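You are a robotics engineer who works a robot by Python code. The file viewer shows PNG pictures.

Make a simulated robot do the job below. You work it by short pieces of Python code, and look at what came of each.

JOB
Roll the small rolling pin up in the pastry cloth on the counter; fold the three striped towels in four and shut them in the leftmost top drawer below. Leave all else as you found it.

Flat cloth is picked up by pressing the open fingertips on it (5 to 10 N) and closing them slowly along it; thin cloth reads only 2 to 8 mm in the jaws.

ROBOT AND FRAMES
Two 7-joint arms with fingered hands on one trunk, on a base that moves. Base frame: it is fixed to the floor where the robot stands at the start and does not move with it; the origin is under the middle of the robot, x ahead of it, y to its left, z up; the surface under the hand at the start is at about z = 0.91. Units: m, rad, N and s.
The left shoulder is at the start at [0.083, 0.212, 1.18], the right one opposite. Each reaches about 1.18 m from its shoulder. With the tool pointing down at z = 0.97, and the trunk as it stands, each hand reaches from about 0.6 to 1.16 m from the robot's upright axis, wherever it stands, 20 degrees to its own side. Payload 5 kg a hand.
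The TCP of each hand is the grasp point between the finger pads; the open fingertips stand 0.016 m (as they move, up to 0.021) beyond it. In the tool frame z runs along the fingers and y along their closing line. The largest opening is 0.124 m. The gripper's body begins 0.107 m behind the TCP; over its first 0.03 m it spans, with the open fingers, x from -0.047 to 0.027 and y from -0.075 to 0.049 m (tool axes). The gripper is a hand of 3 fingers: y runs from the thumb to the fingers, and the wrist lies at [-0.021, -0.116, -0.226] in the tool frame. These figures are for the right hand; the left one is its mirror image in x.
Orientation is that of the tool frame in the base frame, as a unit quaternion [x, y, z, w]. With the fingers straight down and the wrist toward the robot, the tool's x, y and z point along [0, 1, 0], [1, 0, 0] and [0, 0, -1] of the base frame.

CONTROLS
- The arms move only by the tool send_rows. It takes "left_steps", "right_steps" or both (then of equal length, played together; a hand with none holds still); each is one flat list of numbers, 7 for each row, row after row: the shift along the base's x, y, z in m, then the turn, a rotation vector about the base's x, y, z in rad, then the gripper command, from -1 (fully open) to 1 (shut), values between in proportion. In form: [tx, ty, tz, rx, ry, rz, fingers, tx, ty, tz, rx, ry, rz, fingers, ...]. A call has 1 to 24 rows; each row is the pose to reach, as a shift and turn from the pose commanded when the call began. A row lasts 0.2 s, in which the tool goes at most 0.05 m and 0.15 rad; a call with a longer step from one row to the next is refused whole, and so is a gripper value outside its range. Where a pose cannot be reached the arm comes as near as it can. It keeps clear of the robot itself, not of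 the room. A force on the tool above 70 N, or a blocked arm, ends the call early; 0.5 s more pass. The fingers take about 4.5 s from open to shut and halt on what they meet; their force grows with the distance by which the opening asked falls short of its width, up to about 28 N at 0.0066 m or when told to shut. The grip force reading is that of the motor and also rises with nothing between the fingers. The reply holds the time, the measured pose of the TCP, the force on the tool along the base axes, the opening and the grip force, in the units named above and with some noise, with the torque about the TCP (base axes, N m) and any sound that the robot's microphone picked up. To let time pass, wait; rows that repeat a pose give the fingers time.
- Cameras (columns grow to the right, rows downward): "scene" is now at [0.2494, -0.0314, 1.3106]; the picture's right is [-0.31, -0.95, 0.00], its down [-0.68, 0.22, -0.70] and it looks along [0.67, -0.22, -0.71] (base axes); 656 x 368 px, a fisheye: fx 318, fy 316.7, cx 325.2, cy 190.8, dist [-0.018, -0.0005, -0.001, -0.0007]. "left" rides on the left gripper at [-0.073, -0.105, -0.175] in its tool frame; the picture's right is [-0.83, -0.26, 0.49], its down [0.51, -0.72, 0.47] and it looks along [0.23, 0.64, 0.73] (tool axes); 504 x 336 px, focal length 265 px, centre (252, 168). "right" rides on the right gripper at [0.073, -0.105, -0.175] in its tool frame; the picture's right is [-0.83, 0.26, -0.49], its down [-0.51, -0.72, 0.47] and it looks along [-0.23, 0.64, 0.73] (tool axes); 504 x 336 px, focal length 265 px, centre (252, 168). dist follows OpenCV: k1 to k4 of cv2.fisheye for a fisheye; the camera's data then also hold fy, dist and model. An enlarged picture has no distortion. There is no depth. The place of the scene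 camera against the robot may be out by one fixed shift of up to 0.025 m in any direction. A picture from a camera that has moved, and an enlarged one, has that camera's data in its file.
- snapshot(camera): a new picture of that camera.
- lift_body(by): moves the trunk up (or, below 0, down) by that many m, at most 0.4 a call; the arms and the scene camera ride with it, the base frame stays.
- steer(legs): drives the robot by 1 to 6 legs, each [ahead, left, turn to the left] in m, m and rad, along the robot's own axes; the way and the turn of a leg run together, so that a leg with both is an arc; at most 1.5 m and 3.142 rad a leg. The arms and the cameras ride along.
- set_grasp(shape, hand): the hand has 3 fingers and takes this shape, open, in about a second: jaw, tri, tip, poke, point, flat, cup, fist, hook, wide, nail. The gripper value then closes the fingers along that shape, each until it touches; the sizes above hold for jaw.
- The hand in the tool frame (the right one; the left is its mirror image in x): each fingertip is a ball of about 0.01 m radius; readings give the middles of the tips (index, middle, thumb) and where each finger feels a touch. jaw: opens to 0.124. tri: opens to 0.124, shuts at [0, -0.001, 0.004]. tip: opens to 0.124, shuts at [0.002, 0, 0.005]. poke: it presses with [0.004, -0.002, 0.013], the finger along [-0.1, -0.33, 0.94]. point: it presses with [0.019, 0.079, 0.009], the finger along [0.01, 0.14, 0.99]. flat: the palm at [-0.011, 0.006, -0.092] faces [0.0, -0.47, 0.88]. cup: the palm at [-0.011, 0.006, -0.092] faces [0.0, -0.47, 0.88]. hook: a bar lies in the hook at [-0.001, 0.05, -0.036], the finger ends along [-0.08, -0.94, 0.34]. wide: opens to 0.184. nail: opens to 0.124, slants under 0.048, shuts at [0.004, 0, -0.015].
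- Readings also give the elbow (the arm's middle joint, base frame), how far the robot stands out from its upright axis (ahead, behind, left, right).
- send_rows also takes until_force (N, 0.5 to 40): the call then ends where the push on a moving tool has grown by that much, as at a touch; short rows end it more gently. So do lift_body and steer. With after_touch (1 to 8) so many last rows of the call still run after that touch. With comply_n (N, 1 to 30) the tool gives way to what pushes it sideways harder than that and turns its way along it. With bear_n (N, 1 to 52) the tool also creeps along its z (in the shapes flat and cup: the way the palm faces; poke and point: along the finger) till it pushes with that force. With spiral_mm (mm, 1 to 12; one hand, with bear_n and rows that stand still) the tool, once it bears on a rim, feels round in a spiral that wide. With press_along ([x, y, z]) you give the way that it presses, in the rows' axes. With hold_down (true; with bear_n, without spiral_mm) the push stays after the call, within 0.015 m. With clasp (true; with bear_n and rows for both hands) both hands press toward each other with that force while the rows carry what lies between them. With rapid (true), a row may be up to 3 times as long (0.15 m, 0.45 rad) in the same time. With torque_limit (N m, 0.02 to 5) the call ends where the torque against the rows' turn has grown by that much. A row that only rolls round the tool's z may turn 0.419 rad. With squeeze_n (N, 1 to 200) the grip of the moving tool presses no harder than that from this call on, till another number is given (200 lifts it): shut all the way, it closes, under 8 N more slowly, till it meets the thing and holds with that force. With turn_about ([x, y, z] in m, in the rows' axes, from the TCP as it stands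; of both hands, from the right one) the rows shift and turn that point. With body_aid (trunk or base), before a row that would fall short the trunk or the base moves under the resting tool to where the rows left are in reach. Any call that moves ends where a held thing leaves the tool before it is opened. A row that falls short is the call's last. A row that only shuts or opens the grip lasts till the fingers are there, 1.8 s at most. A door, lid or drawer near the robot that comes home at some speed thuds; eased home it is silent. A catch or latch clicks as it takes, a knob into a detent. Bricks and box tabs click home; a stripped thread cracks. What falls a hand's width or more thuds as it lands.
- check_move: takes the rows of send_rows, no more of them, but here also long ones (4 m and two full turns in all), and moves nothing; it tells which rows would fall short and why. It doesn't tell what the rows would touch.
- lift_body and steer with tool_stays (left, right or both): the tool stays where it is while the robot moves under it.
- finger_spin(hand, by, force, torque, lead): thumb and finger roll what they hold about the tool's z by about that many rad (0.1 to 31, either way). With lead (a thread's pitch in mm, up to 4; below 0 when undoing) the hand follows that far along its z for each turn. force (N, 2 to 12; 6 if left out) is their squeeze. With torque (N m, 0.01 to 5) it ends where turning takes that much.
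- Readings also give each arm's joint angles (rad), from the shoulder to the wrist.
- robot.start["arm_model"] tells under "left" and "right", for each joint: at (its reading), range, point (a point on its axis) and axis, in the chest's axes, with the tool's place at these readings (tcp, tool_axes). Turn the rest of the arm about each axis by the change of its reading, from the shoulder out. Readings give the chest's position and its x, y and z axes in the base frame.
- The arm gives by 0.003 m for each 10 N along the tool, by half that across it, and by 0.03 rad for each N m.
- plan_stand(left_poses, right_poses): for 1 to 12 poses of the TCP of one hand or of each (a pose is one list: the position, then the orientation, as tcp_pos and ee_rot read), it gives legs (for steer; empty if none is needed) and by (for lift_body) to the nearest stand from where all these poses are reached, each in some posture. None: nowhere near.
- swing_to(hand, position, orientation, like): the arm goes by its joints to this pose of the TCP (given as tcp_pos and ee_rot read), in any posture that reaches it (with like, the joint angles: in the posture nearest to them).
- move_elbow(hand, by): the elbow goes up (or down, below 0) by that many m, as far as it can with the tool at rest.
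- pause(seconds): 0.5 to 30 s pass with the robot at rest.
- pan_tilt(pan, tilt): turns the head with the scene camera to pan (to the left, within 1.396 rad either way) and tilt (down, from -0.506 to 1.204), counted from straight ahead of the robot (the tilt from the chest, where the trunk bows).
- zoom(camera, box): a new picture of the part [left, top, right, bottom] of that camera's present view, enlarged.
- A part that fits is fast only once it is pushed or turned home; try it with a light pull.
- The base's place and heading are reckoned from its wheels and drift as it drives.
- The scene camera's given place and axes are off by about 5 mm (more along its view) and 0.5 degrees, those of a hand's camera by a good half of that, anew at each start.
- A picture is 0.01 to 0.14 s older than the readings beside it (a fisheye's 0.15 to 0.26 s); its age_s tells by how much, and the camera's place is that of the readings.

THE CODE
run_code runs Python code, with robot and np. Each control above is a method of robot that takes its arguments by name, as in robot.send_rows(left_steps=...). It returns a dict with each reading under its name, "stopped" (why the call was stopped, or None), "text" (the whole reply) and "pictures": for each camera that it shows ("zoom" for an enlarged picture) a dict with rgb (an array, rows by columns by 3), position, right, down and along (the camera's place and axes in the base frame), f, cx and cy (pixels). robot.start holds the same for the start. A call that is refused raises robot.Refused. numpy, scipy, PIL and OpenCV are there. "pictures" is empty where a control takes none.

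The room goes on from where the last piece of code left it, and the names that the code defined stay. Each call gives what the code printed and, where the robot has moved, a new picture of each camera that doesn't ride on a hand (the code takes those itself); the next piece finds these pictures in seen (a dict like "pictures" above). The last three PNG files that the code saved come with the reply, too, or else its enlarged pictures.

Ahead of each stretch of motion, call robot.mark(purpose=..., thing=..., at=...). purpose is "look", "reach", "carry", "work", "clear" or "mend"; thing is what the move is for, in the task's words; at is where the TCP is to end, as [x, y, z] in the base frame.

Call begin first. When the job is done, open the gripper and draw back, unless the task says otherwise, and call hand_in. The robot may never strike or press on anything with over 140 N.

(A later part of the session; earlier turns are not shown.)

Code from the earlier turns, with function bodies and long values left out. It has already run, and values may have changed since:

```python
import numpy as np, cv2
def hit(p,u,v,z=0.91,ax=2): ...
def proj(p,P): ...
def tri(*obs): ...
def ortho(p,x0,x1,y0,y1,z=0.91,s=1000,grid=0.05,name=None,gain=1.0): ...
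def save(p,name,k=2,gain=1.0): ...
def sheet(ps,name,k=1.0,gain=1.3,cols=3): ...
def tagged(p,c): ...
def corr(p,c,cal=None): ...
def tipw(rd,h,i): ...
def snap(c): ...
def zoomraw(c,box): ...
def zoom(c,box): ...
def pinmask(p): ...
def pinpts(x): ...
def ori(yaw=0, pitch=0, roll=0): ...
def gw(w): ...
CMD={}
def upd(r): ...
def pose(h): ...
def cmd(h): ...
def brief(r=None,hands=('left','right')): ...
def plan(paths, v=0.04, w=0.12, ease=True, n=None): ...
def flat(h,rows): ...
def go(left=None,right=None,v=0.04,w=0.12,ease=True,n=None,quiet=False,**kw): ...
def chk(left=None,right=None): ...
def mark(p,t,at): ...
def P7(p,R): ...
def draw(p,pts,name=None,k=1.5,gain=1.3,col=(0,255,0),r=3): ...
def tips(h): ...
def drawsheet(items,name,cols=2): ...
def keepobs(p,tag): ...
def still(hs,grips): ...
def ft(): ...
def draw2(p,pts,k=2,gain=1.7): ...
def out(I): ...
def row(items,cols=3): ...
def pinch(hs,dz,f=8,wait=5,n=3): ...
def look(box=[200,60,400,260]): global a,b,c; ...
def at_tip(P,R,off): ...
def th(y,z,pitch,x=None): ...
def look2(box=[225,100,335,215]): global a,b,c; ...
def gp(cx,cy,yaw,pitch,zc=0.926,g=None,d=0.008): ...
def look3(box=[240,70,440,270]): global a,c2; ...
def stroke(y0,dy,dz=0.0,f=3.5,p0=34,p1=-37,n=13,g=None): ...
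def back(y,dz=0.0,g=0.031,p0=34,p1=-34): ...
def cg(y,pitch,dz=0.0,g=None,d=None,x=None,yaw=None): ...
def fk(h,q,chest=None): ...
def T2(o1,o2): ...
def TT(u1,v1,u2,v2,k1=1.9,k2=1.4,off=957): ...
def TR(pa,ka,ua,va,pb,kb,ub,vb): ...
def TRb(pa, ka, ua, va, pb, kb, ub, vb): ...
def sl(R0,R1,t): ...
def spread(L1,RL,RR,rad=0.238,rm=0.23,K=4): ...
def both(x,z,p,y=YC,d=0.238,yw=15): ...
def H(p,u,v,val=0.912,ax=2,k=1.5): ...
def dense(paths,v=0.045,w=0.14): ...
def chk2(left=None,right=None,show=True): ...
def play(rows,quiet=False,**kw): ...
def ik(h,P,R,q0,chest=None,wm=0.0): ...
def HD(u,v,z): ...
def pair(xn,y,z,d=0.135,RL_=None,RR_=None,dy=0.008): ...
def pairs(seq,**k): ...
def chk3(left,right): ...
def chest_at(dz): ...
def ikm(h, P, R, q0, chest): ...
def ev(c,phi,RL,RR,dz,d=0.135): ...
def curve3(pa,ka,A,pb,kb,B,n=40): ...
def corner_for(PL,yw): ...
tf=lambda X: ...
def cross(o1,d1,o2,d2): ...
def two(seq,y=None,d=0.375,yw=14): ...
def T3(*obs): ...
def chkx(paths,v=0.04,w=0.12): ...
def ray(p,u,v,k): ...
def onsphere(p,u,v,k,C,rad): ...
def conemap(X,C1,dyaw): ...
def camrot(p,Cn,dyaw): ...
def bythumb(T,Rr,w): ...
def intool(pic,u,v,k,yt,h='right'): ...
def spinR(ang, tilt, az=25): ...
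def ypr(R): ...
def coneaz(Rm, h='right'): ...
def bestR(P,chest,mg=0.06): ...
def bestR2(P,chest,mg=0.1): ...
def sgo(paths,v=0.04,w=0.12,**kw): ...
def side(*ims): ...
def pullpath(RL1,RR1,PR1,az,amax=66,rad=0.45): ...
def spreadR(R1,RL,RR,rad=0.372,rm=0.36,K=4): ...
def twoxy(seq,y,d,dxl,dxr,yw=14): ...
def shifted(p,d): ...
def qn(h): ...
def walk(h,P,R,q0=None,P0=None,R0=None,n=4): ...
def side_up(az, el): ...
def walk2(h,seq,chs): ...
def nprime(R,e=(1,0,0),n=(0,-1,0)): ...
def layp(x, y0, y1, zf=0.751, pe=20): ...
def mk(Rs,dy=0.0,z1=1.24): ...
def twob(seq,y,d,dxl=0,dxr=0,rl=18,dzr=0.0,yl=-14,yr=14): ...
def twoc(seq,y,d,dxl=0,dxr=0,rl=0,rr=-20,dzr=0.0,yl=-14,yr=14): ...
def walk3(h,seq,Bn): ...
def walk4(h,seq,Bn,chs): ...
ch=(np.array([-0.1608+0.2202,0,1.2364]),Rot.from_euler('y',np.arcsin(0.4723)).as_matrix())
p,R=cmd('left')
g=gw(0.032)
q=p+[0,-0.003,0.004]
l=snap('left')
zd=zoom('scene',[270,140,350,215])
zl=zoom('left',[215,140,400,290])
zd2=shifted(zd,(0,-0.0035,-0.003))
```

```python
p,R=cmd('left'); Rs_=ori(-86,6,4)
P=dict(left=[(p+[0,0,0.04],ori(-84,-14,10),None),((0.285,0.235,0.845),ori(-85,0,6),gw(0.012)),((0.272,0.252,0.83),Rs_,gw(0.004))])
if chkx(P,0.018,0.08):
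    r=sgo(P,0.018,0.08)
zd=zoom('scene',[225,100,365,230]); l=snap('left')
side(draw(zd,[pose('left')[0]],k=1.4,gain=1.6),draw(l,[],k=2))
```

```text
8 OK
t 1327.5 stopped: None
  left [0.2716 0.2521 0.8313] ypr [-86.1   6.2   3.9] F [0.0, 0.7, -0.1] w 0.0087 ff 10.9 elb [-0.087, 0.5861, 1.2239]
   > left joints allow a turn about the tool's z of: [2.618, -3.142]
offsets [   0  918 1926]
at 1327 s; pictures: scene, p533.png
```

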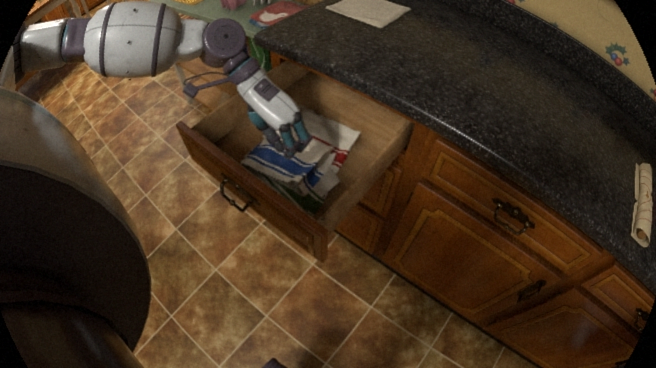

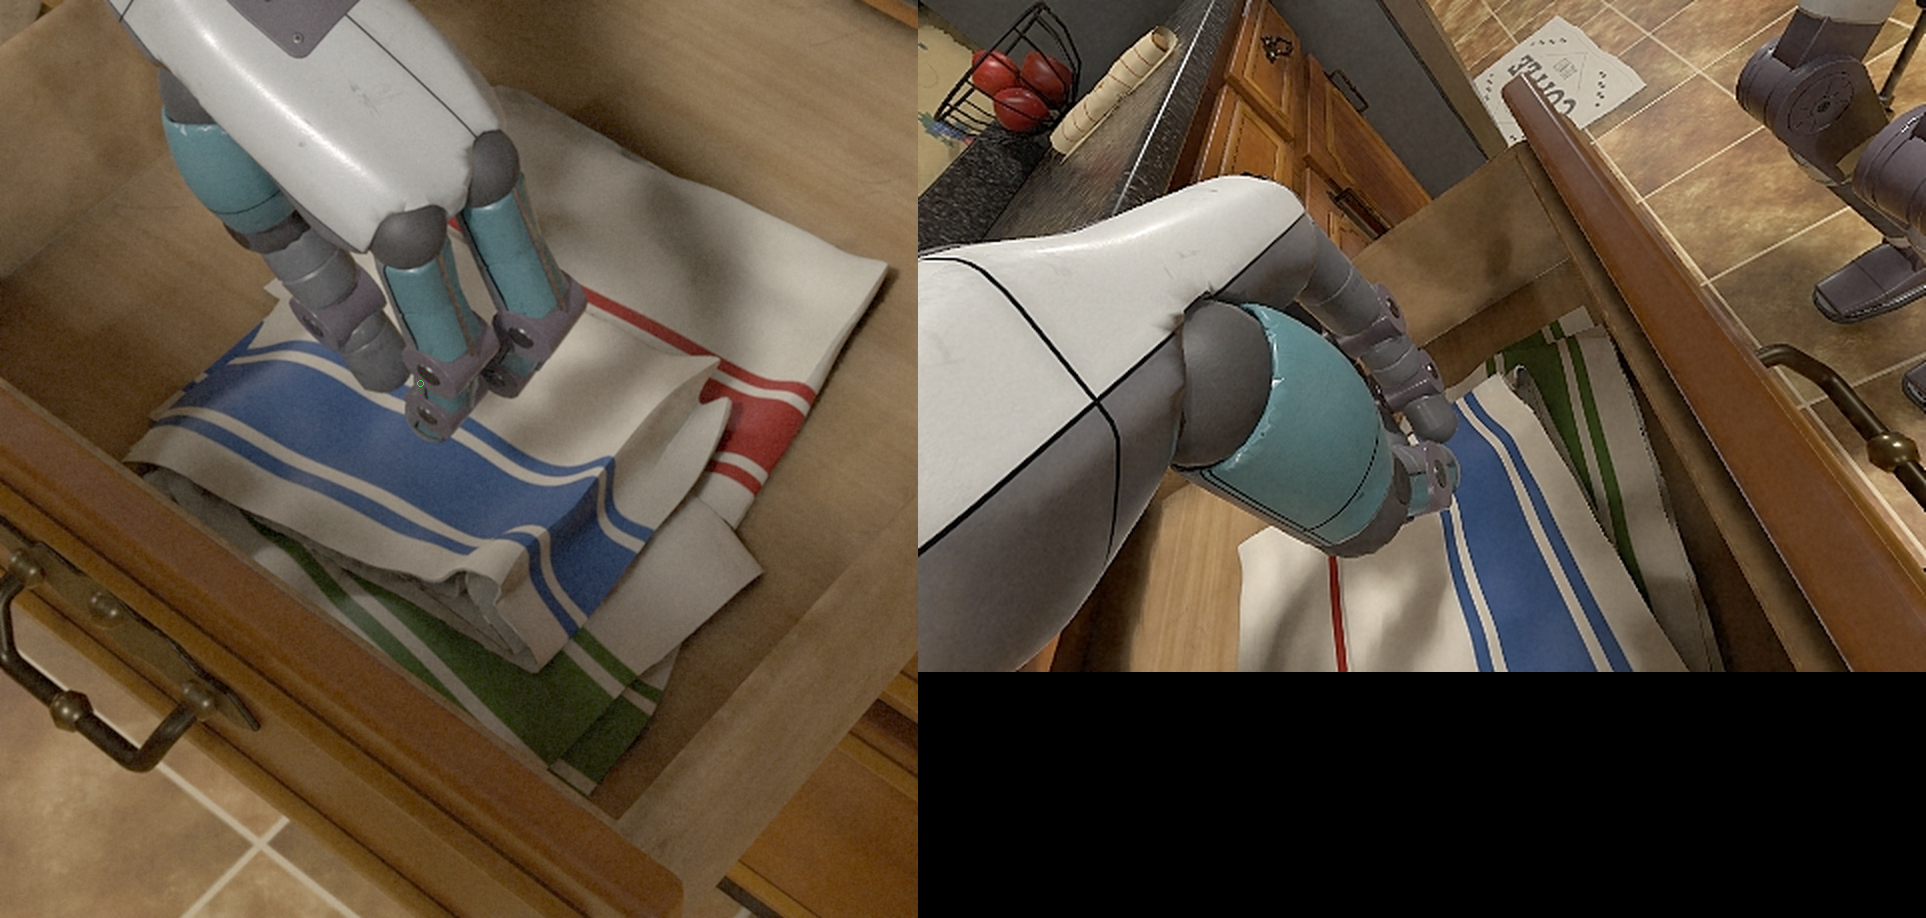

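```python
P=dict(left=[((0.282,0.243,0.792),Rs_,None),((0.284,0.21,0.783),Rs_,None),((0.284,0.170,0.780),ori(-86,8,4),None)])
if chkx(P,0.008,0.05):
    mark('work','blue striped towel',(0.284,0.170,0.780))
    r=sgo(P,0.008,0.05,until_force=6)
zd=zoom('scene',[225,100,365,230]); l=snap('left')
side(draw(zd,[pose('left')[0]],k=1.4,gain=1.6),draw(l,[],k=2))
```

```text
17 OK
t 1332.5 stopped: None
  left [0.2833 0.1707 0.7811] ypr [-85.9   8.1   3.9] F [-0.2, 0.7, 0.0] w 0.0044 ff 0.0 elb [0.012, 0.562, 1.2442]
   > left joints allow a turn about the tool's z of: [3.142, -1.396]
offsets [   0  918 1926]
at 1333 s; pictures: scene, p534.png
```

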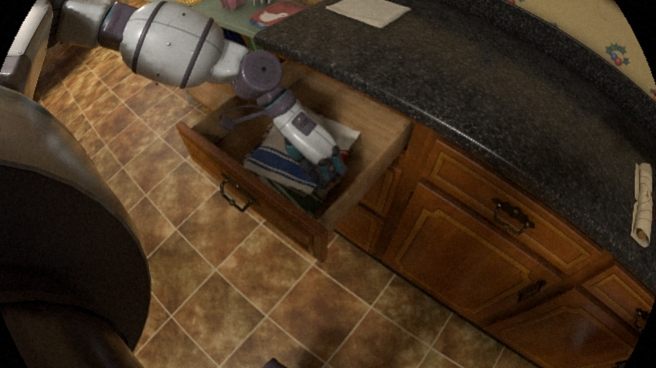

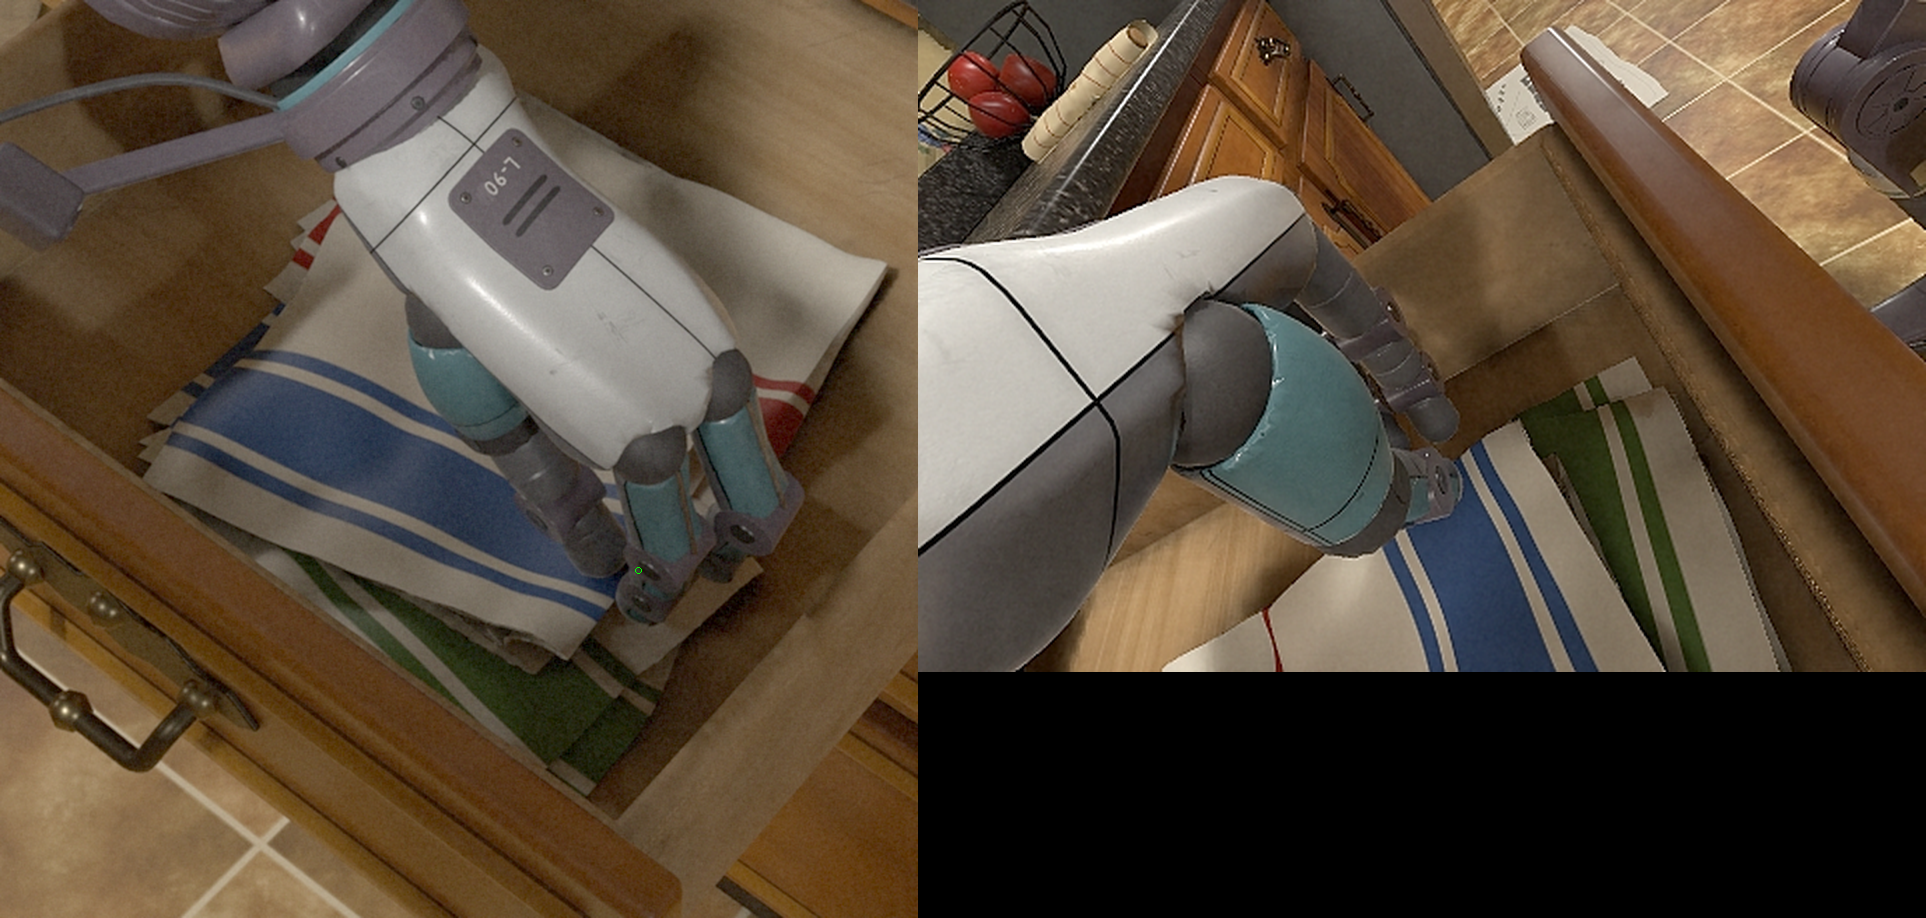

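```python
P=dict(left=[((0.284,0.172,0.83),ori(-86,8,4),None),((0.25,0.24,0.96),ori(-70,10,4),gw(0.022))])
if chkx(P,0.025,0.08):
    mark('clear','blue striped towel',(0.25,0.24,0.96))
    r=sgo(P,0.025,0.08)
zd=zoom('scene',[225,100,365,230]); l=snap('left')
side(draw(zd,[],k=1.4,gain=1.6),draw(l,[],k=2))
out(ortho(zd,0.17,0.52,0.08,0.48,z=0.755,s=2400,gain=1.6))
```

```text
10 OK
t 1335.3 stopped: None
  left [0.2488 0.2402 0.9605] ypr [-70.1  10.3   3.8] F [-0.2, 0.5, -0.2] w 0.0217 ff 0.1 elb [-0.1972, 0.5809, 1.1521]
   > left joints allow a turn about the tool's z of: [2.793, -0.698]
offsets [   0  918 1926]
at 1335 s; pictures: scene, p535.png, p536.png
```

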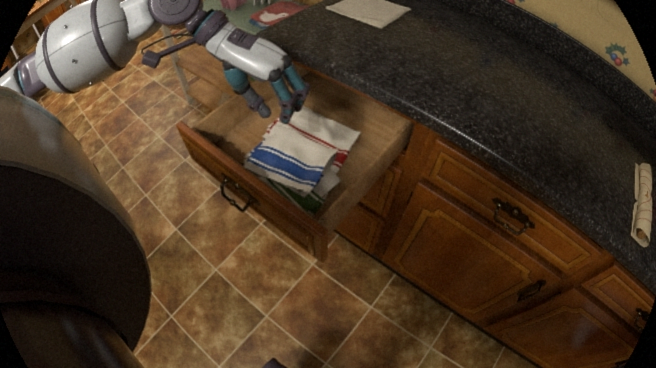

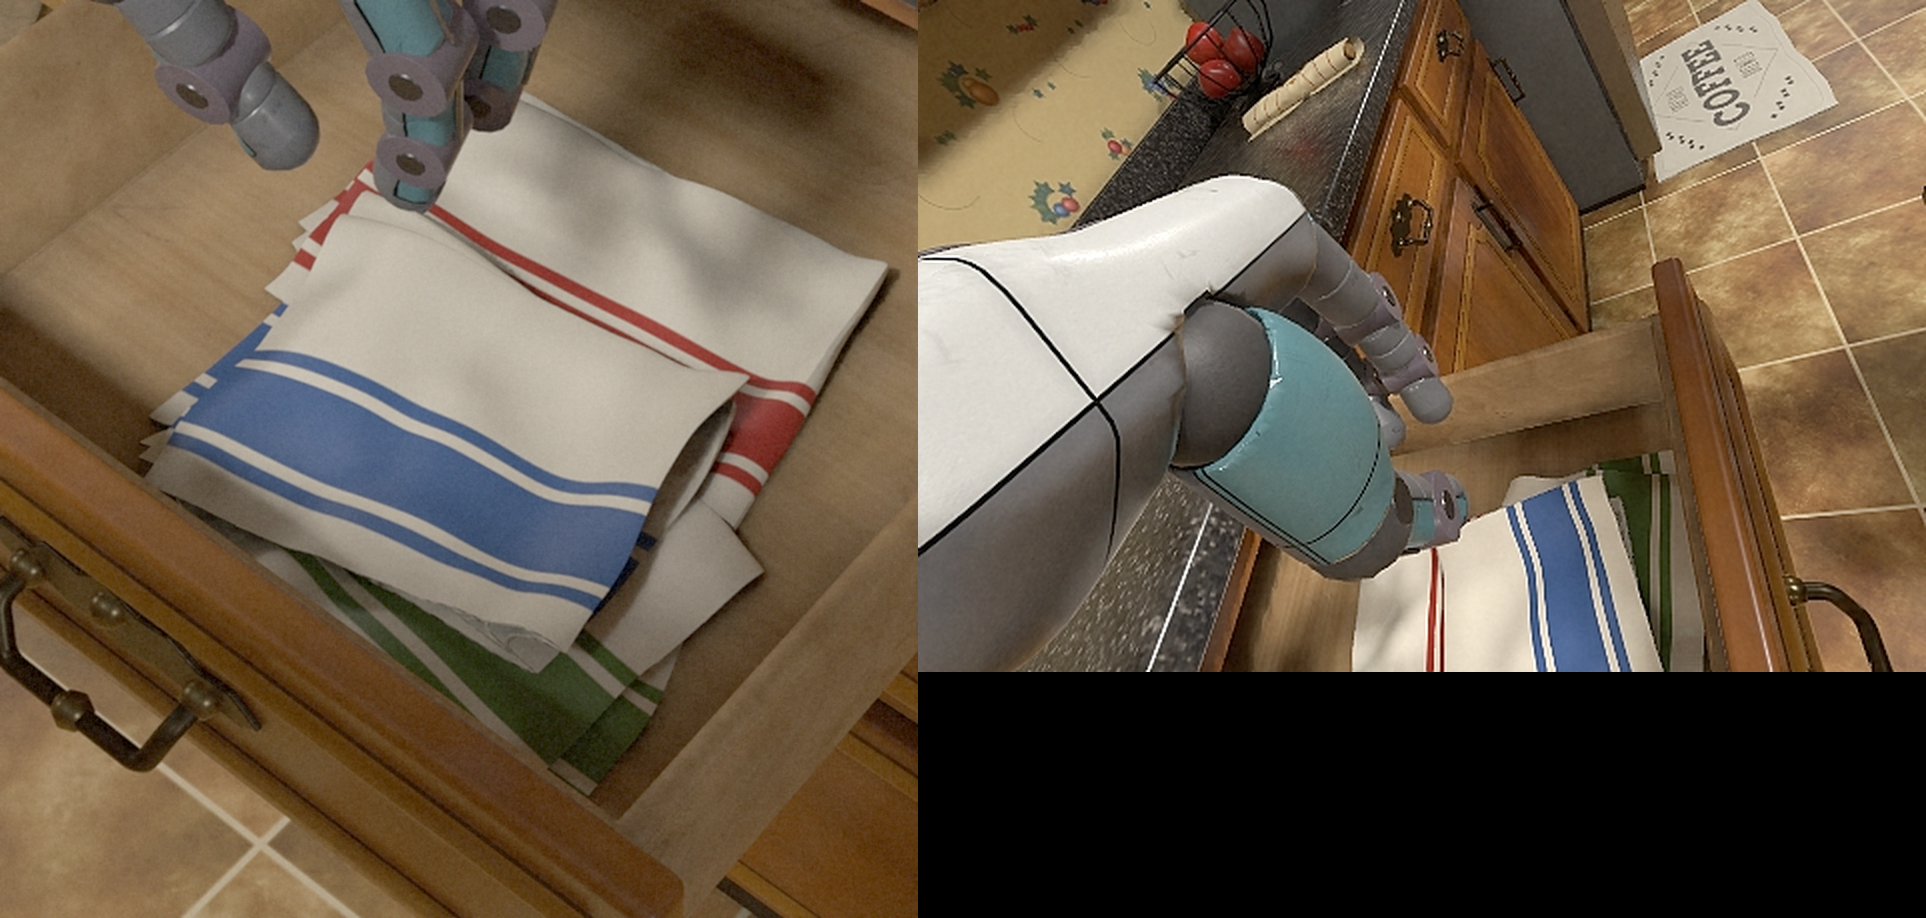

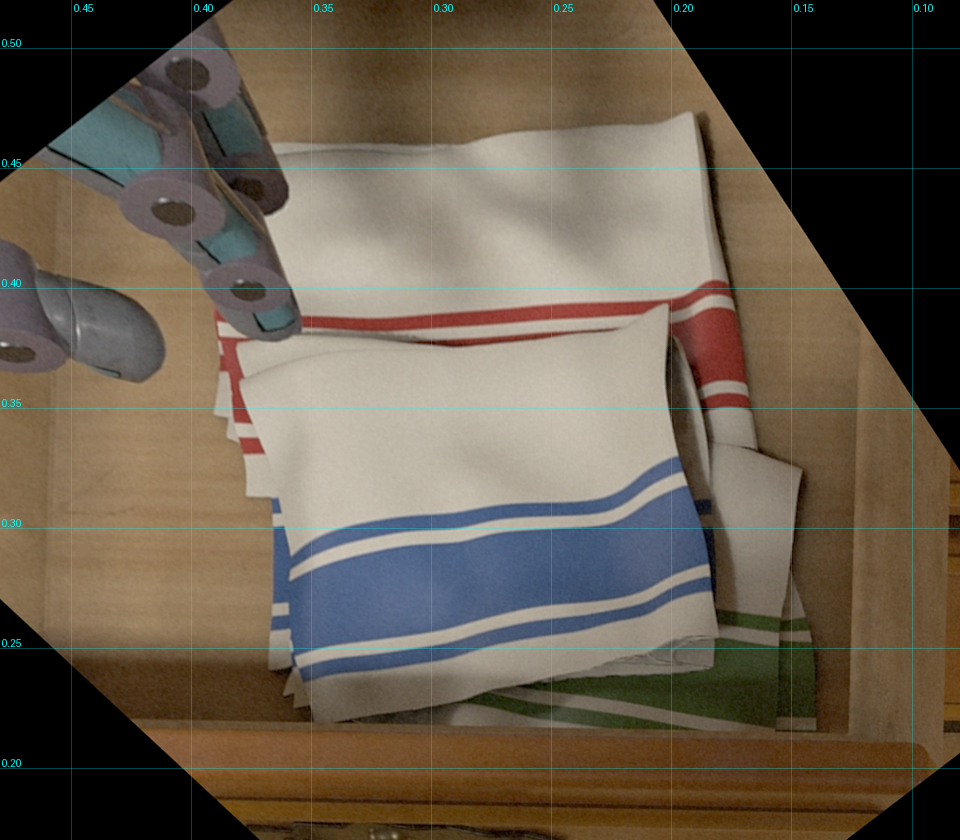

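```python
RH=ori(-1.7,48)
P=dict(left=[((0.15,0.275,0.925),ori(-38,22,2),None),((0.10,0.288,0.86),ori(-14,36),None),((0.092,0.29,0.795),ori(-3,45),None)])
print(walk2('left',[(a,b) for a,b,_ in P['left']]+[((0.137,0.29,0.753),RH),((0.3,0.285,0.753),RH),((0.472,0.28,0.753),RH)],ch))
if chkx(P,0.03,0.1):
    mark('reach','leftmost top drawer handle',(0.137,0.29,0.753))
    r=sgo(P,0.03,0.1)
zd=zoom('scene',[170,130,290,240]); zl=zoom('left',[170,130,400,310])
Hc=np.array([0.137,0.29,0.755])
side(draw(shifted(zd,(0,-0.0035,-0.003)),[pose('left')[0],Hc],k=1.3,gain=1.6),draw(zl,[pose('left')[0],Hc],k=2.1,gain=1.4))
```

```text
[(0.0, 0.01, 4), (0.0, 0.01, 4), (0.0, 0.14, 4), (0.0, 0.26, 4), (0.0, 0.36, 4), (0.0, 0.45, 2)]
16 [('left', '9, 10, 11 ', 'joint 4 at its end (1 is at the shoulder); short by 0.017 m and 0.105 rad')]
offsets [   0  852 1910]
at 1335 s; pictures: scene, p537.png
```

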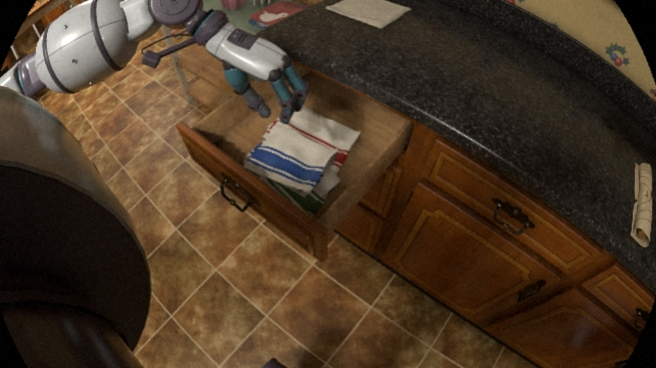

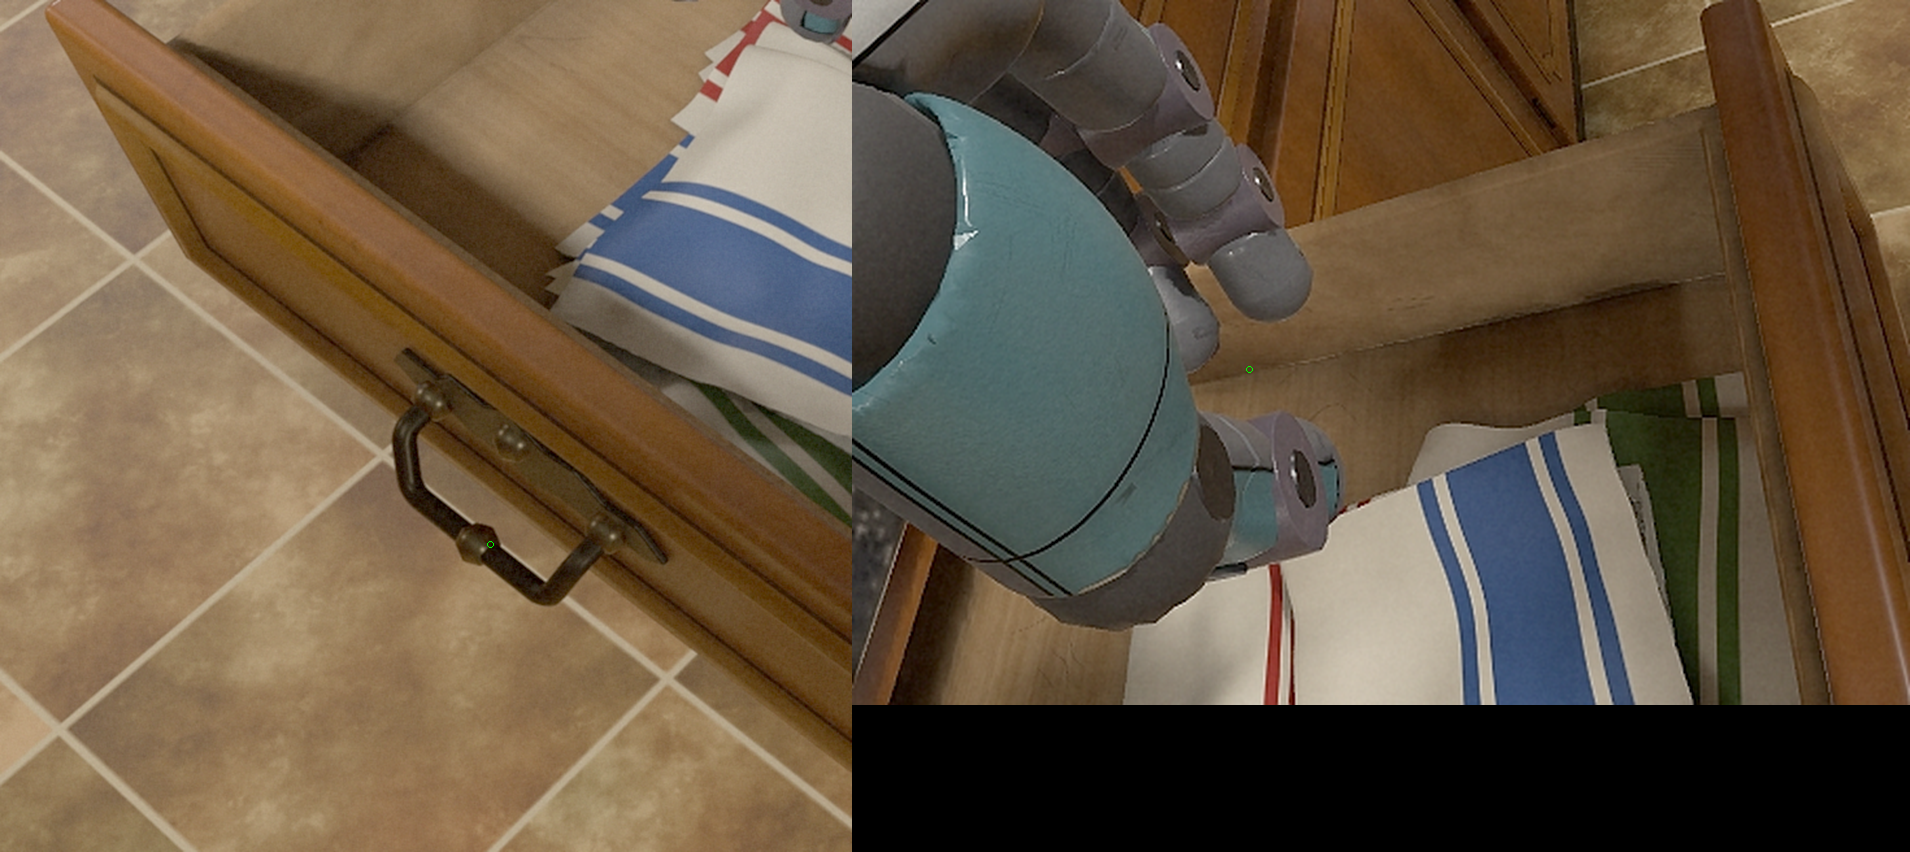

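```python
P=dict(left=[((0.17,0.315,0.91),ori(-42,12,2),None),((0.108,0.325,0.86),ori(-18,24),None),((0.096,0.294,0.79),ori(-3,43),None)])
print(walk2('left',[(a,b) for a,b,_ in P['left']]+[((0.137,0.29,0.753),RH),((0.3,0.285,0.753),RH),((0.472,0.28,0.753),RH)],ch))
if chkx(P,0.03,0.1):
    mark('reach','leftmost top drawer handle',(0.137,0.29,0.753))
    r=sgo(P,0.03,0.1)
zd=zoom('scene',[170,130,290,240]); zl=zoom('left',[170,130,400,310])
side(draw(shifted(zd,(0,-0.0035,-0.003)),[pose('left')[0],Hc],k=1.3,gain=1.6),draw(zl,[pose('left')[0],Hc],k=2.1,gain=1.4))
```

```text
[(0.0, 0.11, 4), (0.0, 0.04, 4), (0.0, 0.14, 4), (0.0, 0.26, 4), (0.0, 0.36, 4), (0.0, 0.45, 2)]
16 OK
t 1339.0 stopped: None
  left [0.0946 0.2936 0.7909] ypr [-3.2 43.3  0. ] F [-0.7, 0.8, -0.5] w 0.0219 ff 0.0 elb [-0.5381, 0.1431, 0.9522]
   > left joints allow a turn about the tool's z of: [2.443, -0.873]
offsets [   0  852 1910]
at 1339 s; pictures: scene, p538.png
```

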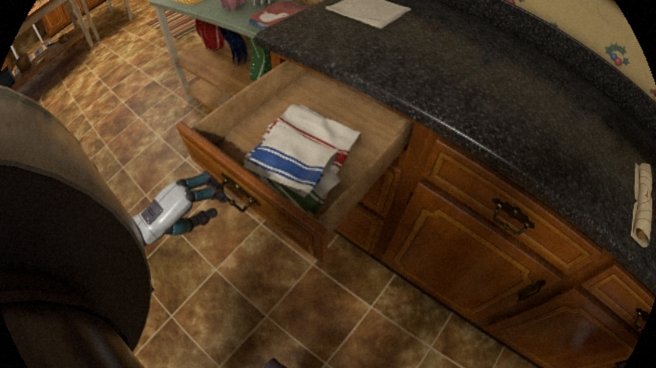

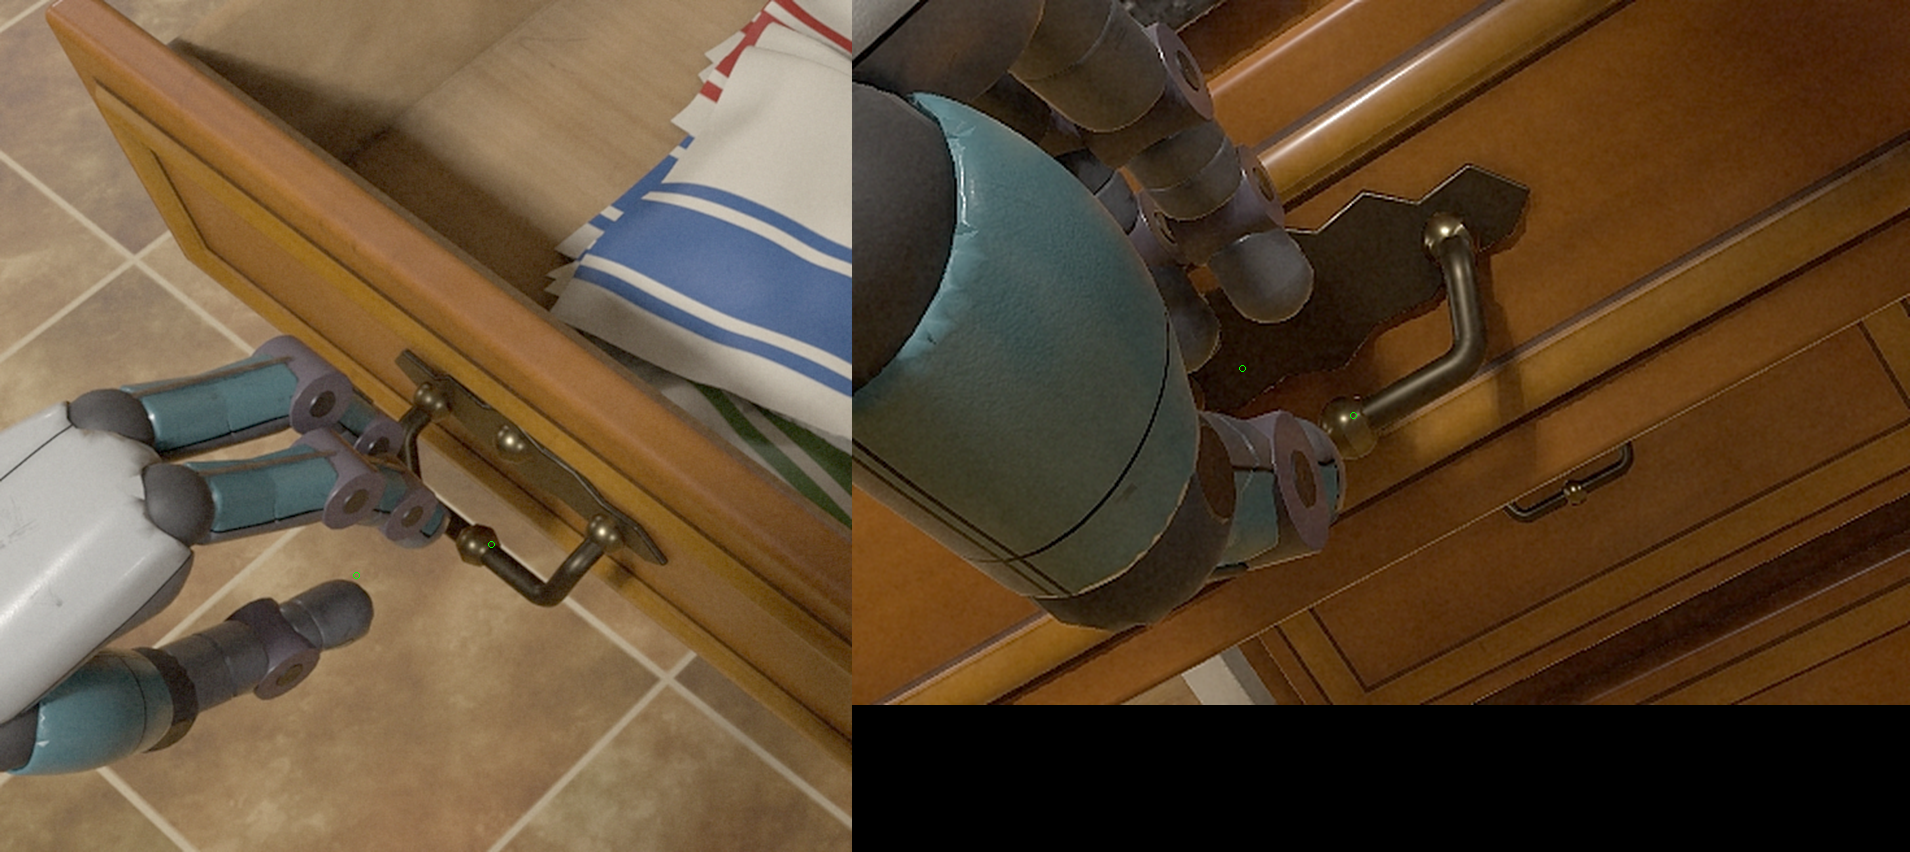

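```python
zd2=shifted(zd,(0,-0.0035,-0.003))
print(TR(zd2,1.3,477,544,zl,2.1,497,427)); print('post',TR(zd2,1.3,604,533,zl,2.1,1446-852,236)); print('bend',TR(zd2,1.3,545,594,zl,2.1,1468-852,358))
for z in (0.751,0.753,0.755): print(H(zl,497,427,z,2,2.1),H(zd2,477,544,z,2,1.3))
P=dict(left=[((0.134,0.291,0.753),RH,None),((0.30,0.2865,0.753),RH,None),((0.48,0.2816,0.753),RH,None)])
chkx(P,0.02,0.1)
```

```text
(array([0.1342, 0.2928, 0.7547]), array([0.0012, 0.0012]))
post (array([0.1559, 0.2495, 0.778 ]), array([0.001, 0.001]))
bend (array([0.1339, 0.2597, 0.756 ]), array([0.0019, 0.0019]))
[0.1423 0.2938 0.751 ] [0.1353 0.2964 0.751 ]
[0.1371 0.2925 0.753 ] [0.1348 0.2952 0.753 ]
[0.1319 0.2912 0.755 ] [0.1343 0.294  0.755 ]
23 OK
at 1339 s; pictures: scene
```

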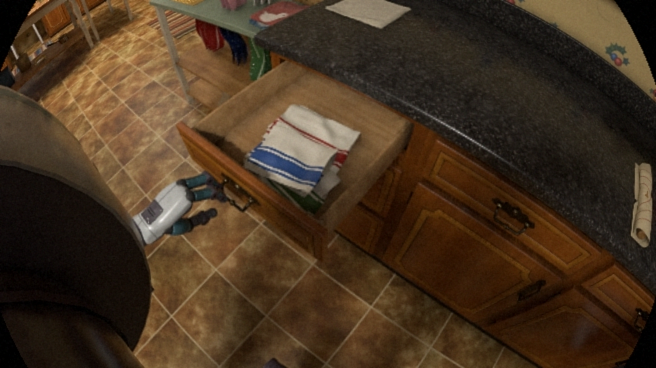

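```python
G=np.array([0.1355,0.291,0.753])
r=go(left=[(G+[-0.018,0.001,0.016],RH,None),(G,RH,None)],v=0.015,w=0.05,until_force=8)
if not r['bad']:
    p,R=cmd('left'); r=play(dict(left=[(p,R,1.0)]*2))
zd=zoom('scene',[170,130,290,240]); zl=zoom('left',[170,130,400,310])
side(draw(shifted(zd,(0,-0.0035,-0.003)),[pose('left')[0]],k=1.3,gain=1.6),draw(zl,[pose('left')[0]],k=2.1,gain=1.4))
```

```text
t 1341.6 stopped: None
  left [0.1333 0.2915 0.7547] ypr [-1.6 48.5 -0.3] F [-4.5, 1.3, 1.5] w 0.0219 ff 0.1 elb [-0.5031, 0.1341, 0.9071]
   > left_touch: [-, [0.0142, 0.0436, 0.0006], -]
   > left joints allow a turn about the tool's z of: [2.793, -1.571]
t 1343.1 stopped: None
  left [0.1359 0.2915 0.7503] ypr [-1.8 48.  -0.4] F [3.3, -2.1, -3.5] w 0.0 ff 27.4 elb [-0.5018, 0.1382, 0.9069]
   > left_touch: [[-0.0067, 0.0054, -0.0044], [0.0151, 0.0036, -0.0043], [-0.0008, -0.0014, -0.0051]]
   > left joints allow a turn about the tool's z of: [2.793, -1.571]
offsets [   0  852 1910]
at 1343 s; pictures: scene, p539.png
```

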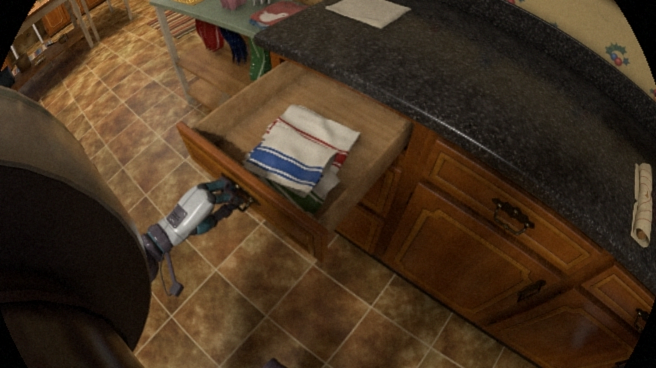

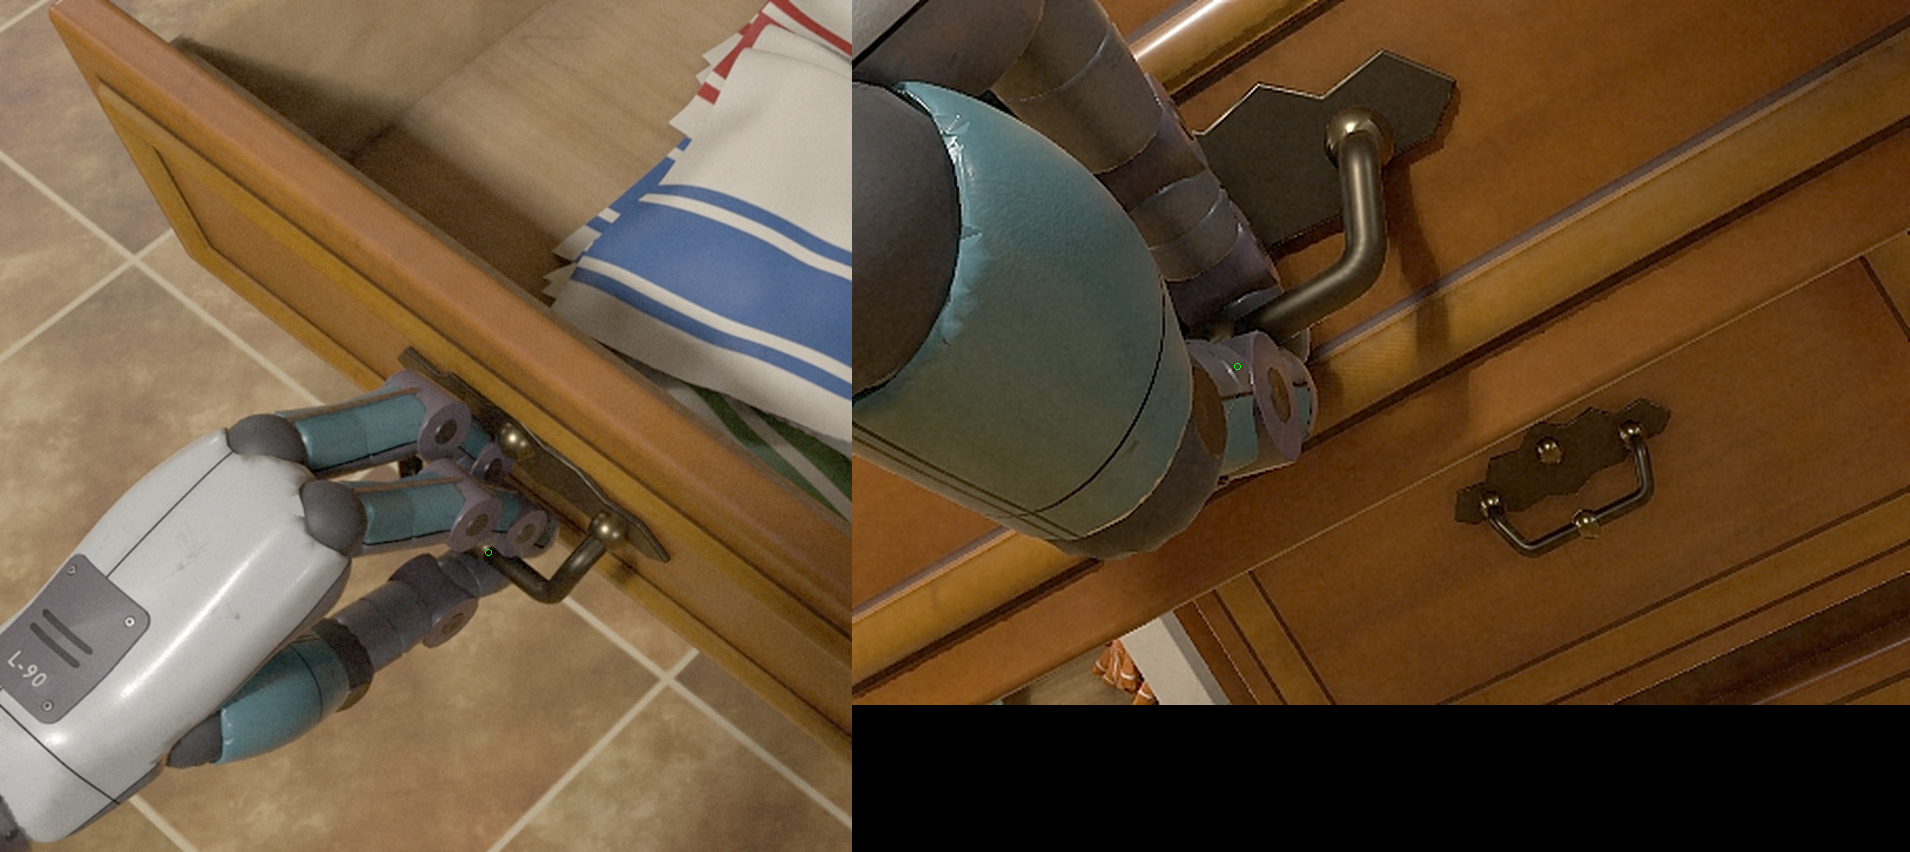

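```python
p,R=pose('left'); CMD.clear(); u=np.array([0.9996,-0.027,0])
E=p+u*0.30
mark('work','leftmost top drawer',p+u*0.33)
r=go(left=[(E,R,None)],v=0.016,comply_n=7)
zd=zoom('scene',[240,30,440,200]); l=snap('left')
side(draw(zd,[pose('left')[0]],k=1.4,gain=1.5),draw(l,[],k=2))
```

```text
t 1348.2 stopped: None
  left [0.4343 0.2842 0.7494] ypr [-1.5 48.3 -0.3] F [-2.3, 5.0, -4.3] w 0.0 ff 28.0 elb [-0.224, 0.4498, 0.8971]
   > left_touch: [[-0.0137, 0.0041, -0.0133], [0.0074, 0.0363, -0.0173], [-0.0011, -0.0027, -0.0046]]
   > left joints allow a turn about the tool's z of: [5.061, -3.491]
offsets [   0  918 1926]
at 1348 s; pictures: scene, p540.png
```

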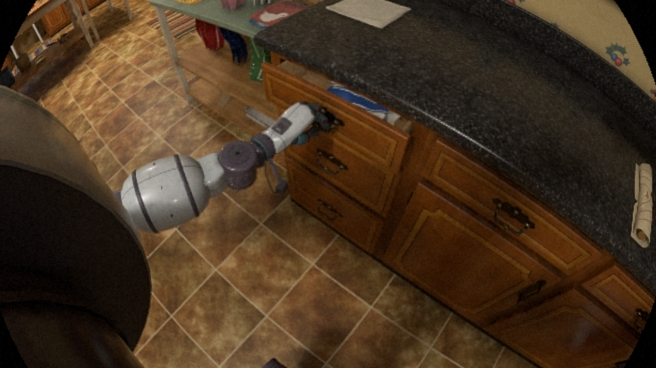

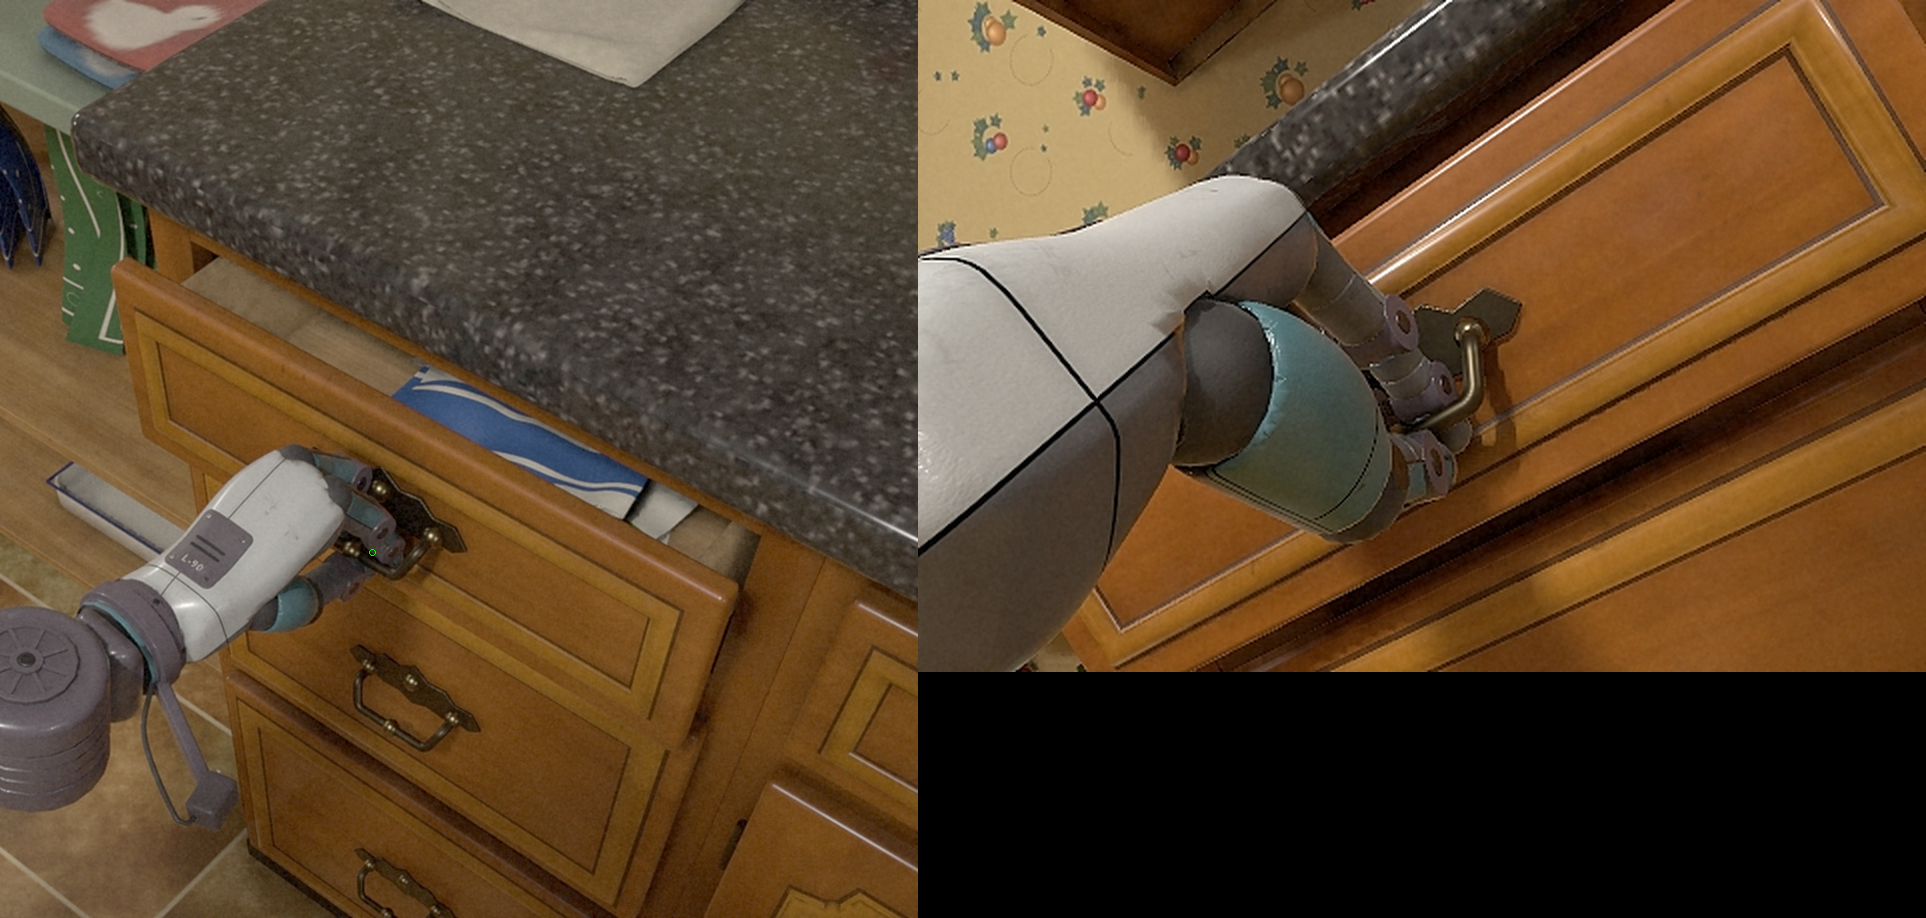

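```python
p,R=pose('left'); CMD.clear()
r=go(left=[(p+u*0.052+[0,0.001,0],R,None)],v=0.003,ease=False,until_force=11)
zd=zoom('scene',[240,30,440,200]); l=snap('left')
side(draw(zd,[pose('left')[0]],k=1.4,gain=1.5),draw(l,[],k=2))
```

```text
t 1352.2 stopped: stopped in row 17 (left hand): the force on the tool changed by as much as was asked; the commanded pose now lies on the row's line, as far along as the tool got
  left [0.4756 0.2837 0.7476] ypr [-1.5 48.5 -0.4] F [-3.9, 2.4, -0.2] w 0.0 ff 28.0 elb [-0.1831, 0.4489, 0.8891]
   > left_touch: [[-0.0135, 0.0042, -0.0137], [0.0084, 0.0368, -0.0193], -]
   > left joints allow a turn about the tool's z of: [5.061, -3.84]
   > heard: thud
   > stopped in row 17 (left hand): the force on the tool changed by as much as was asked; the commanded pose now lies on the row's line, as far along as the tool got
offsets [   0  918 1926]
at 1352 s; pictures: scene, p541.png
```

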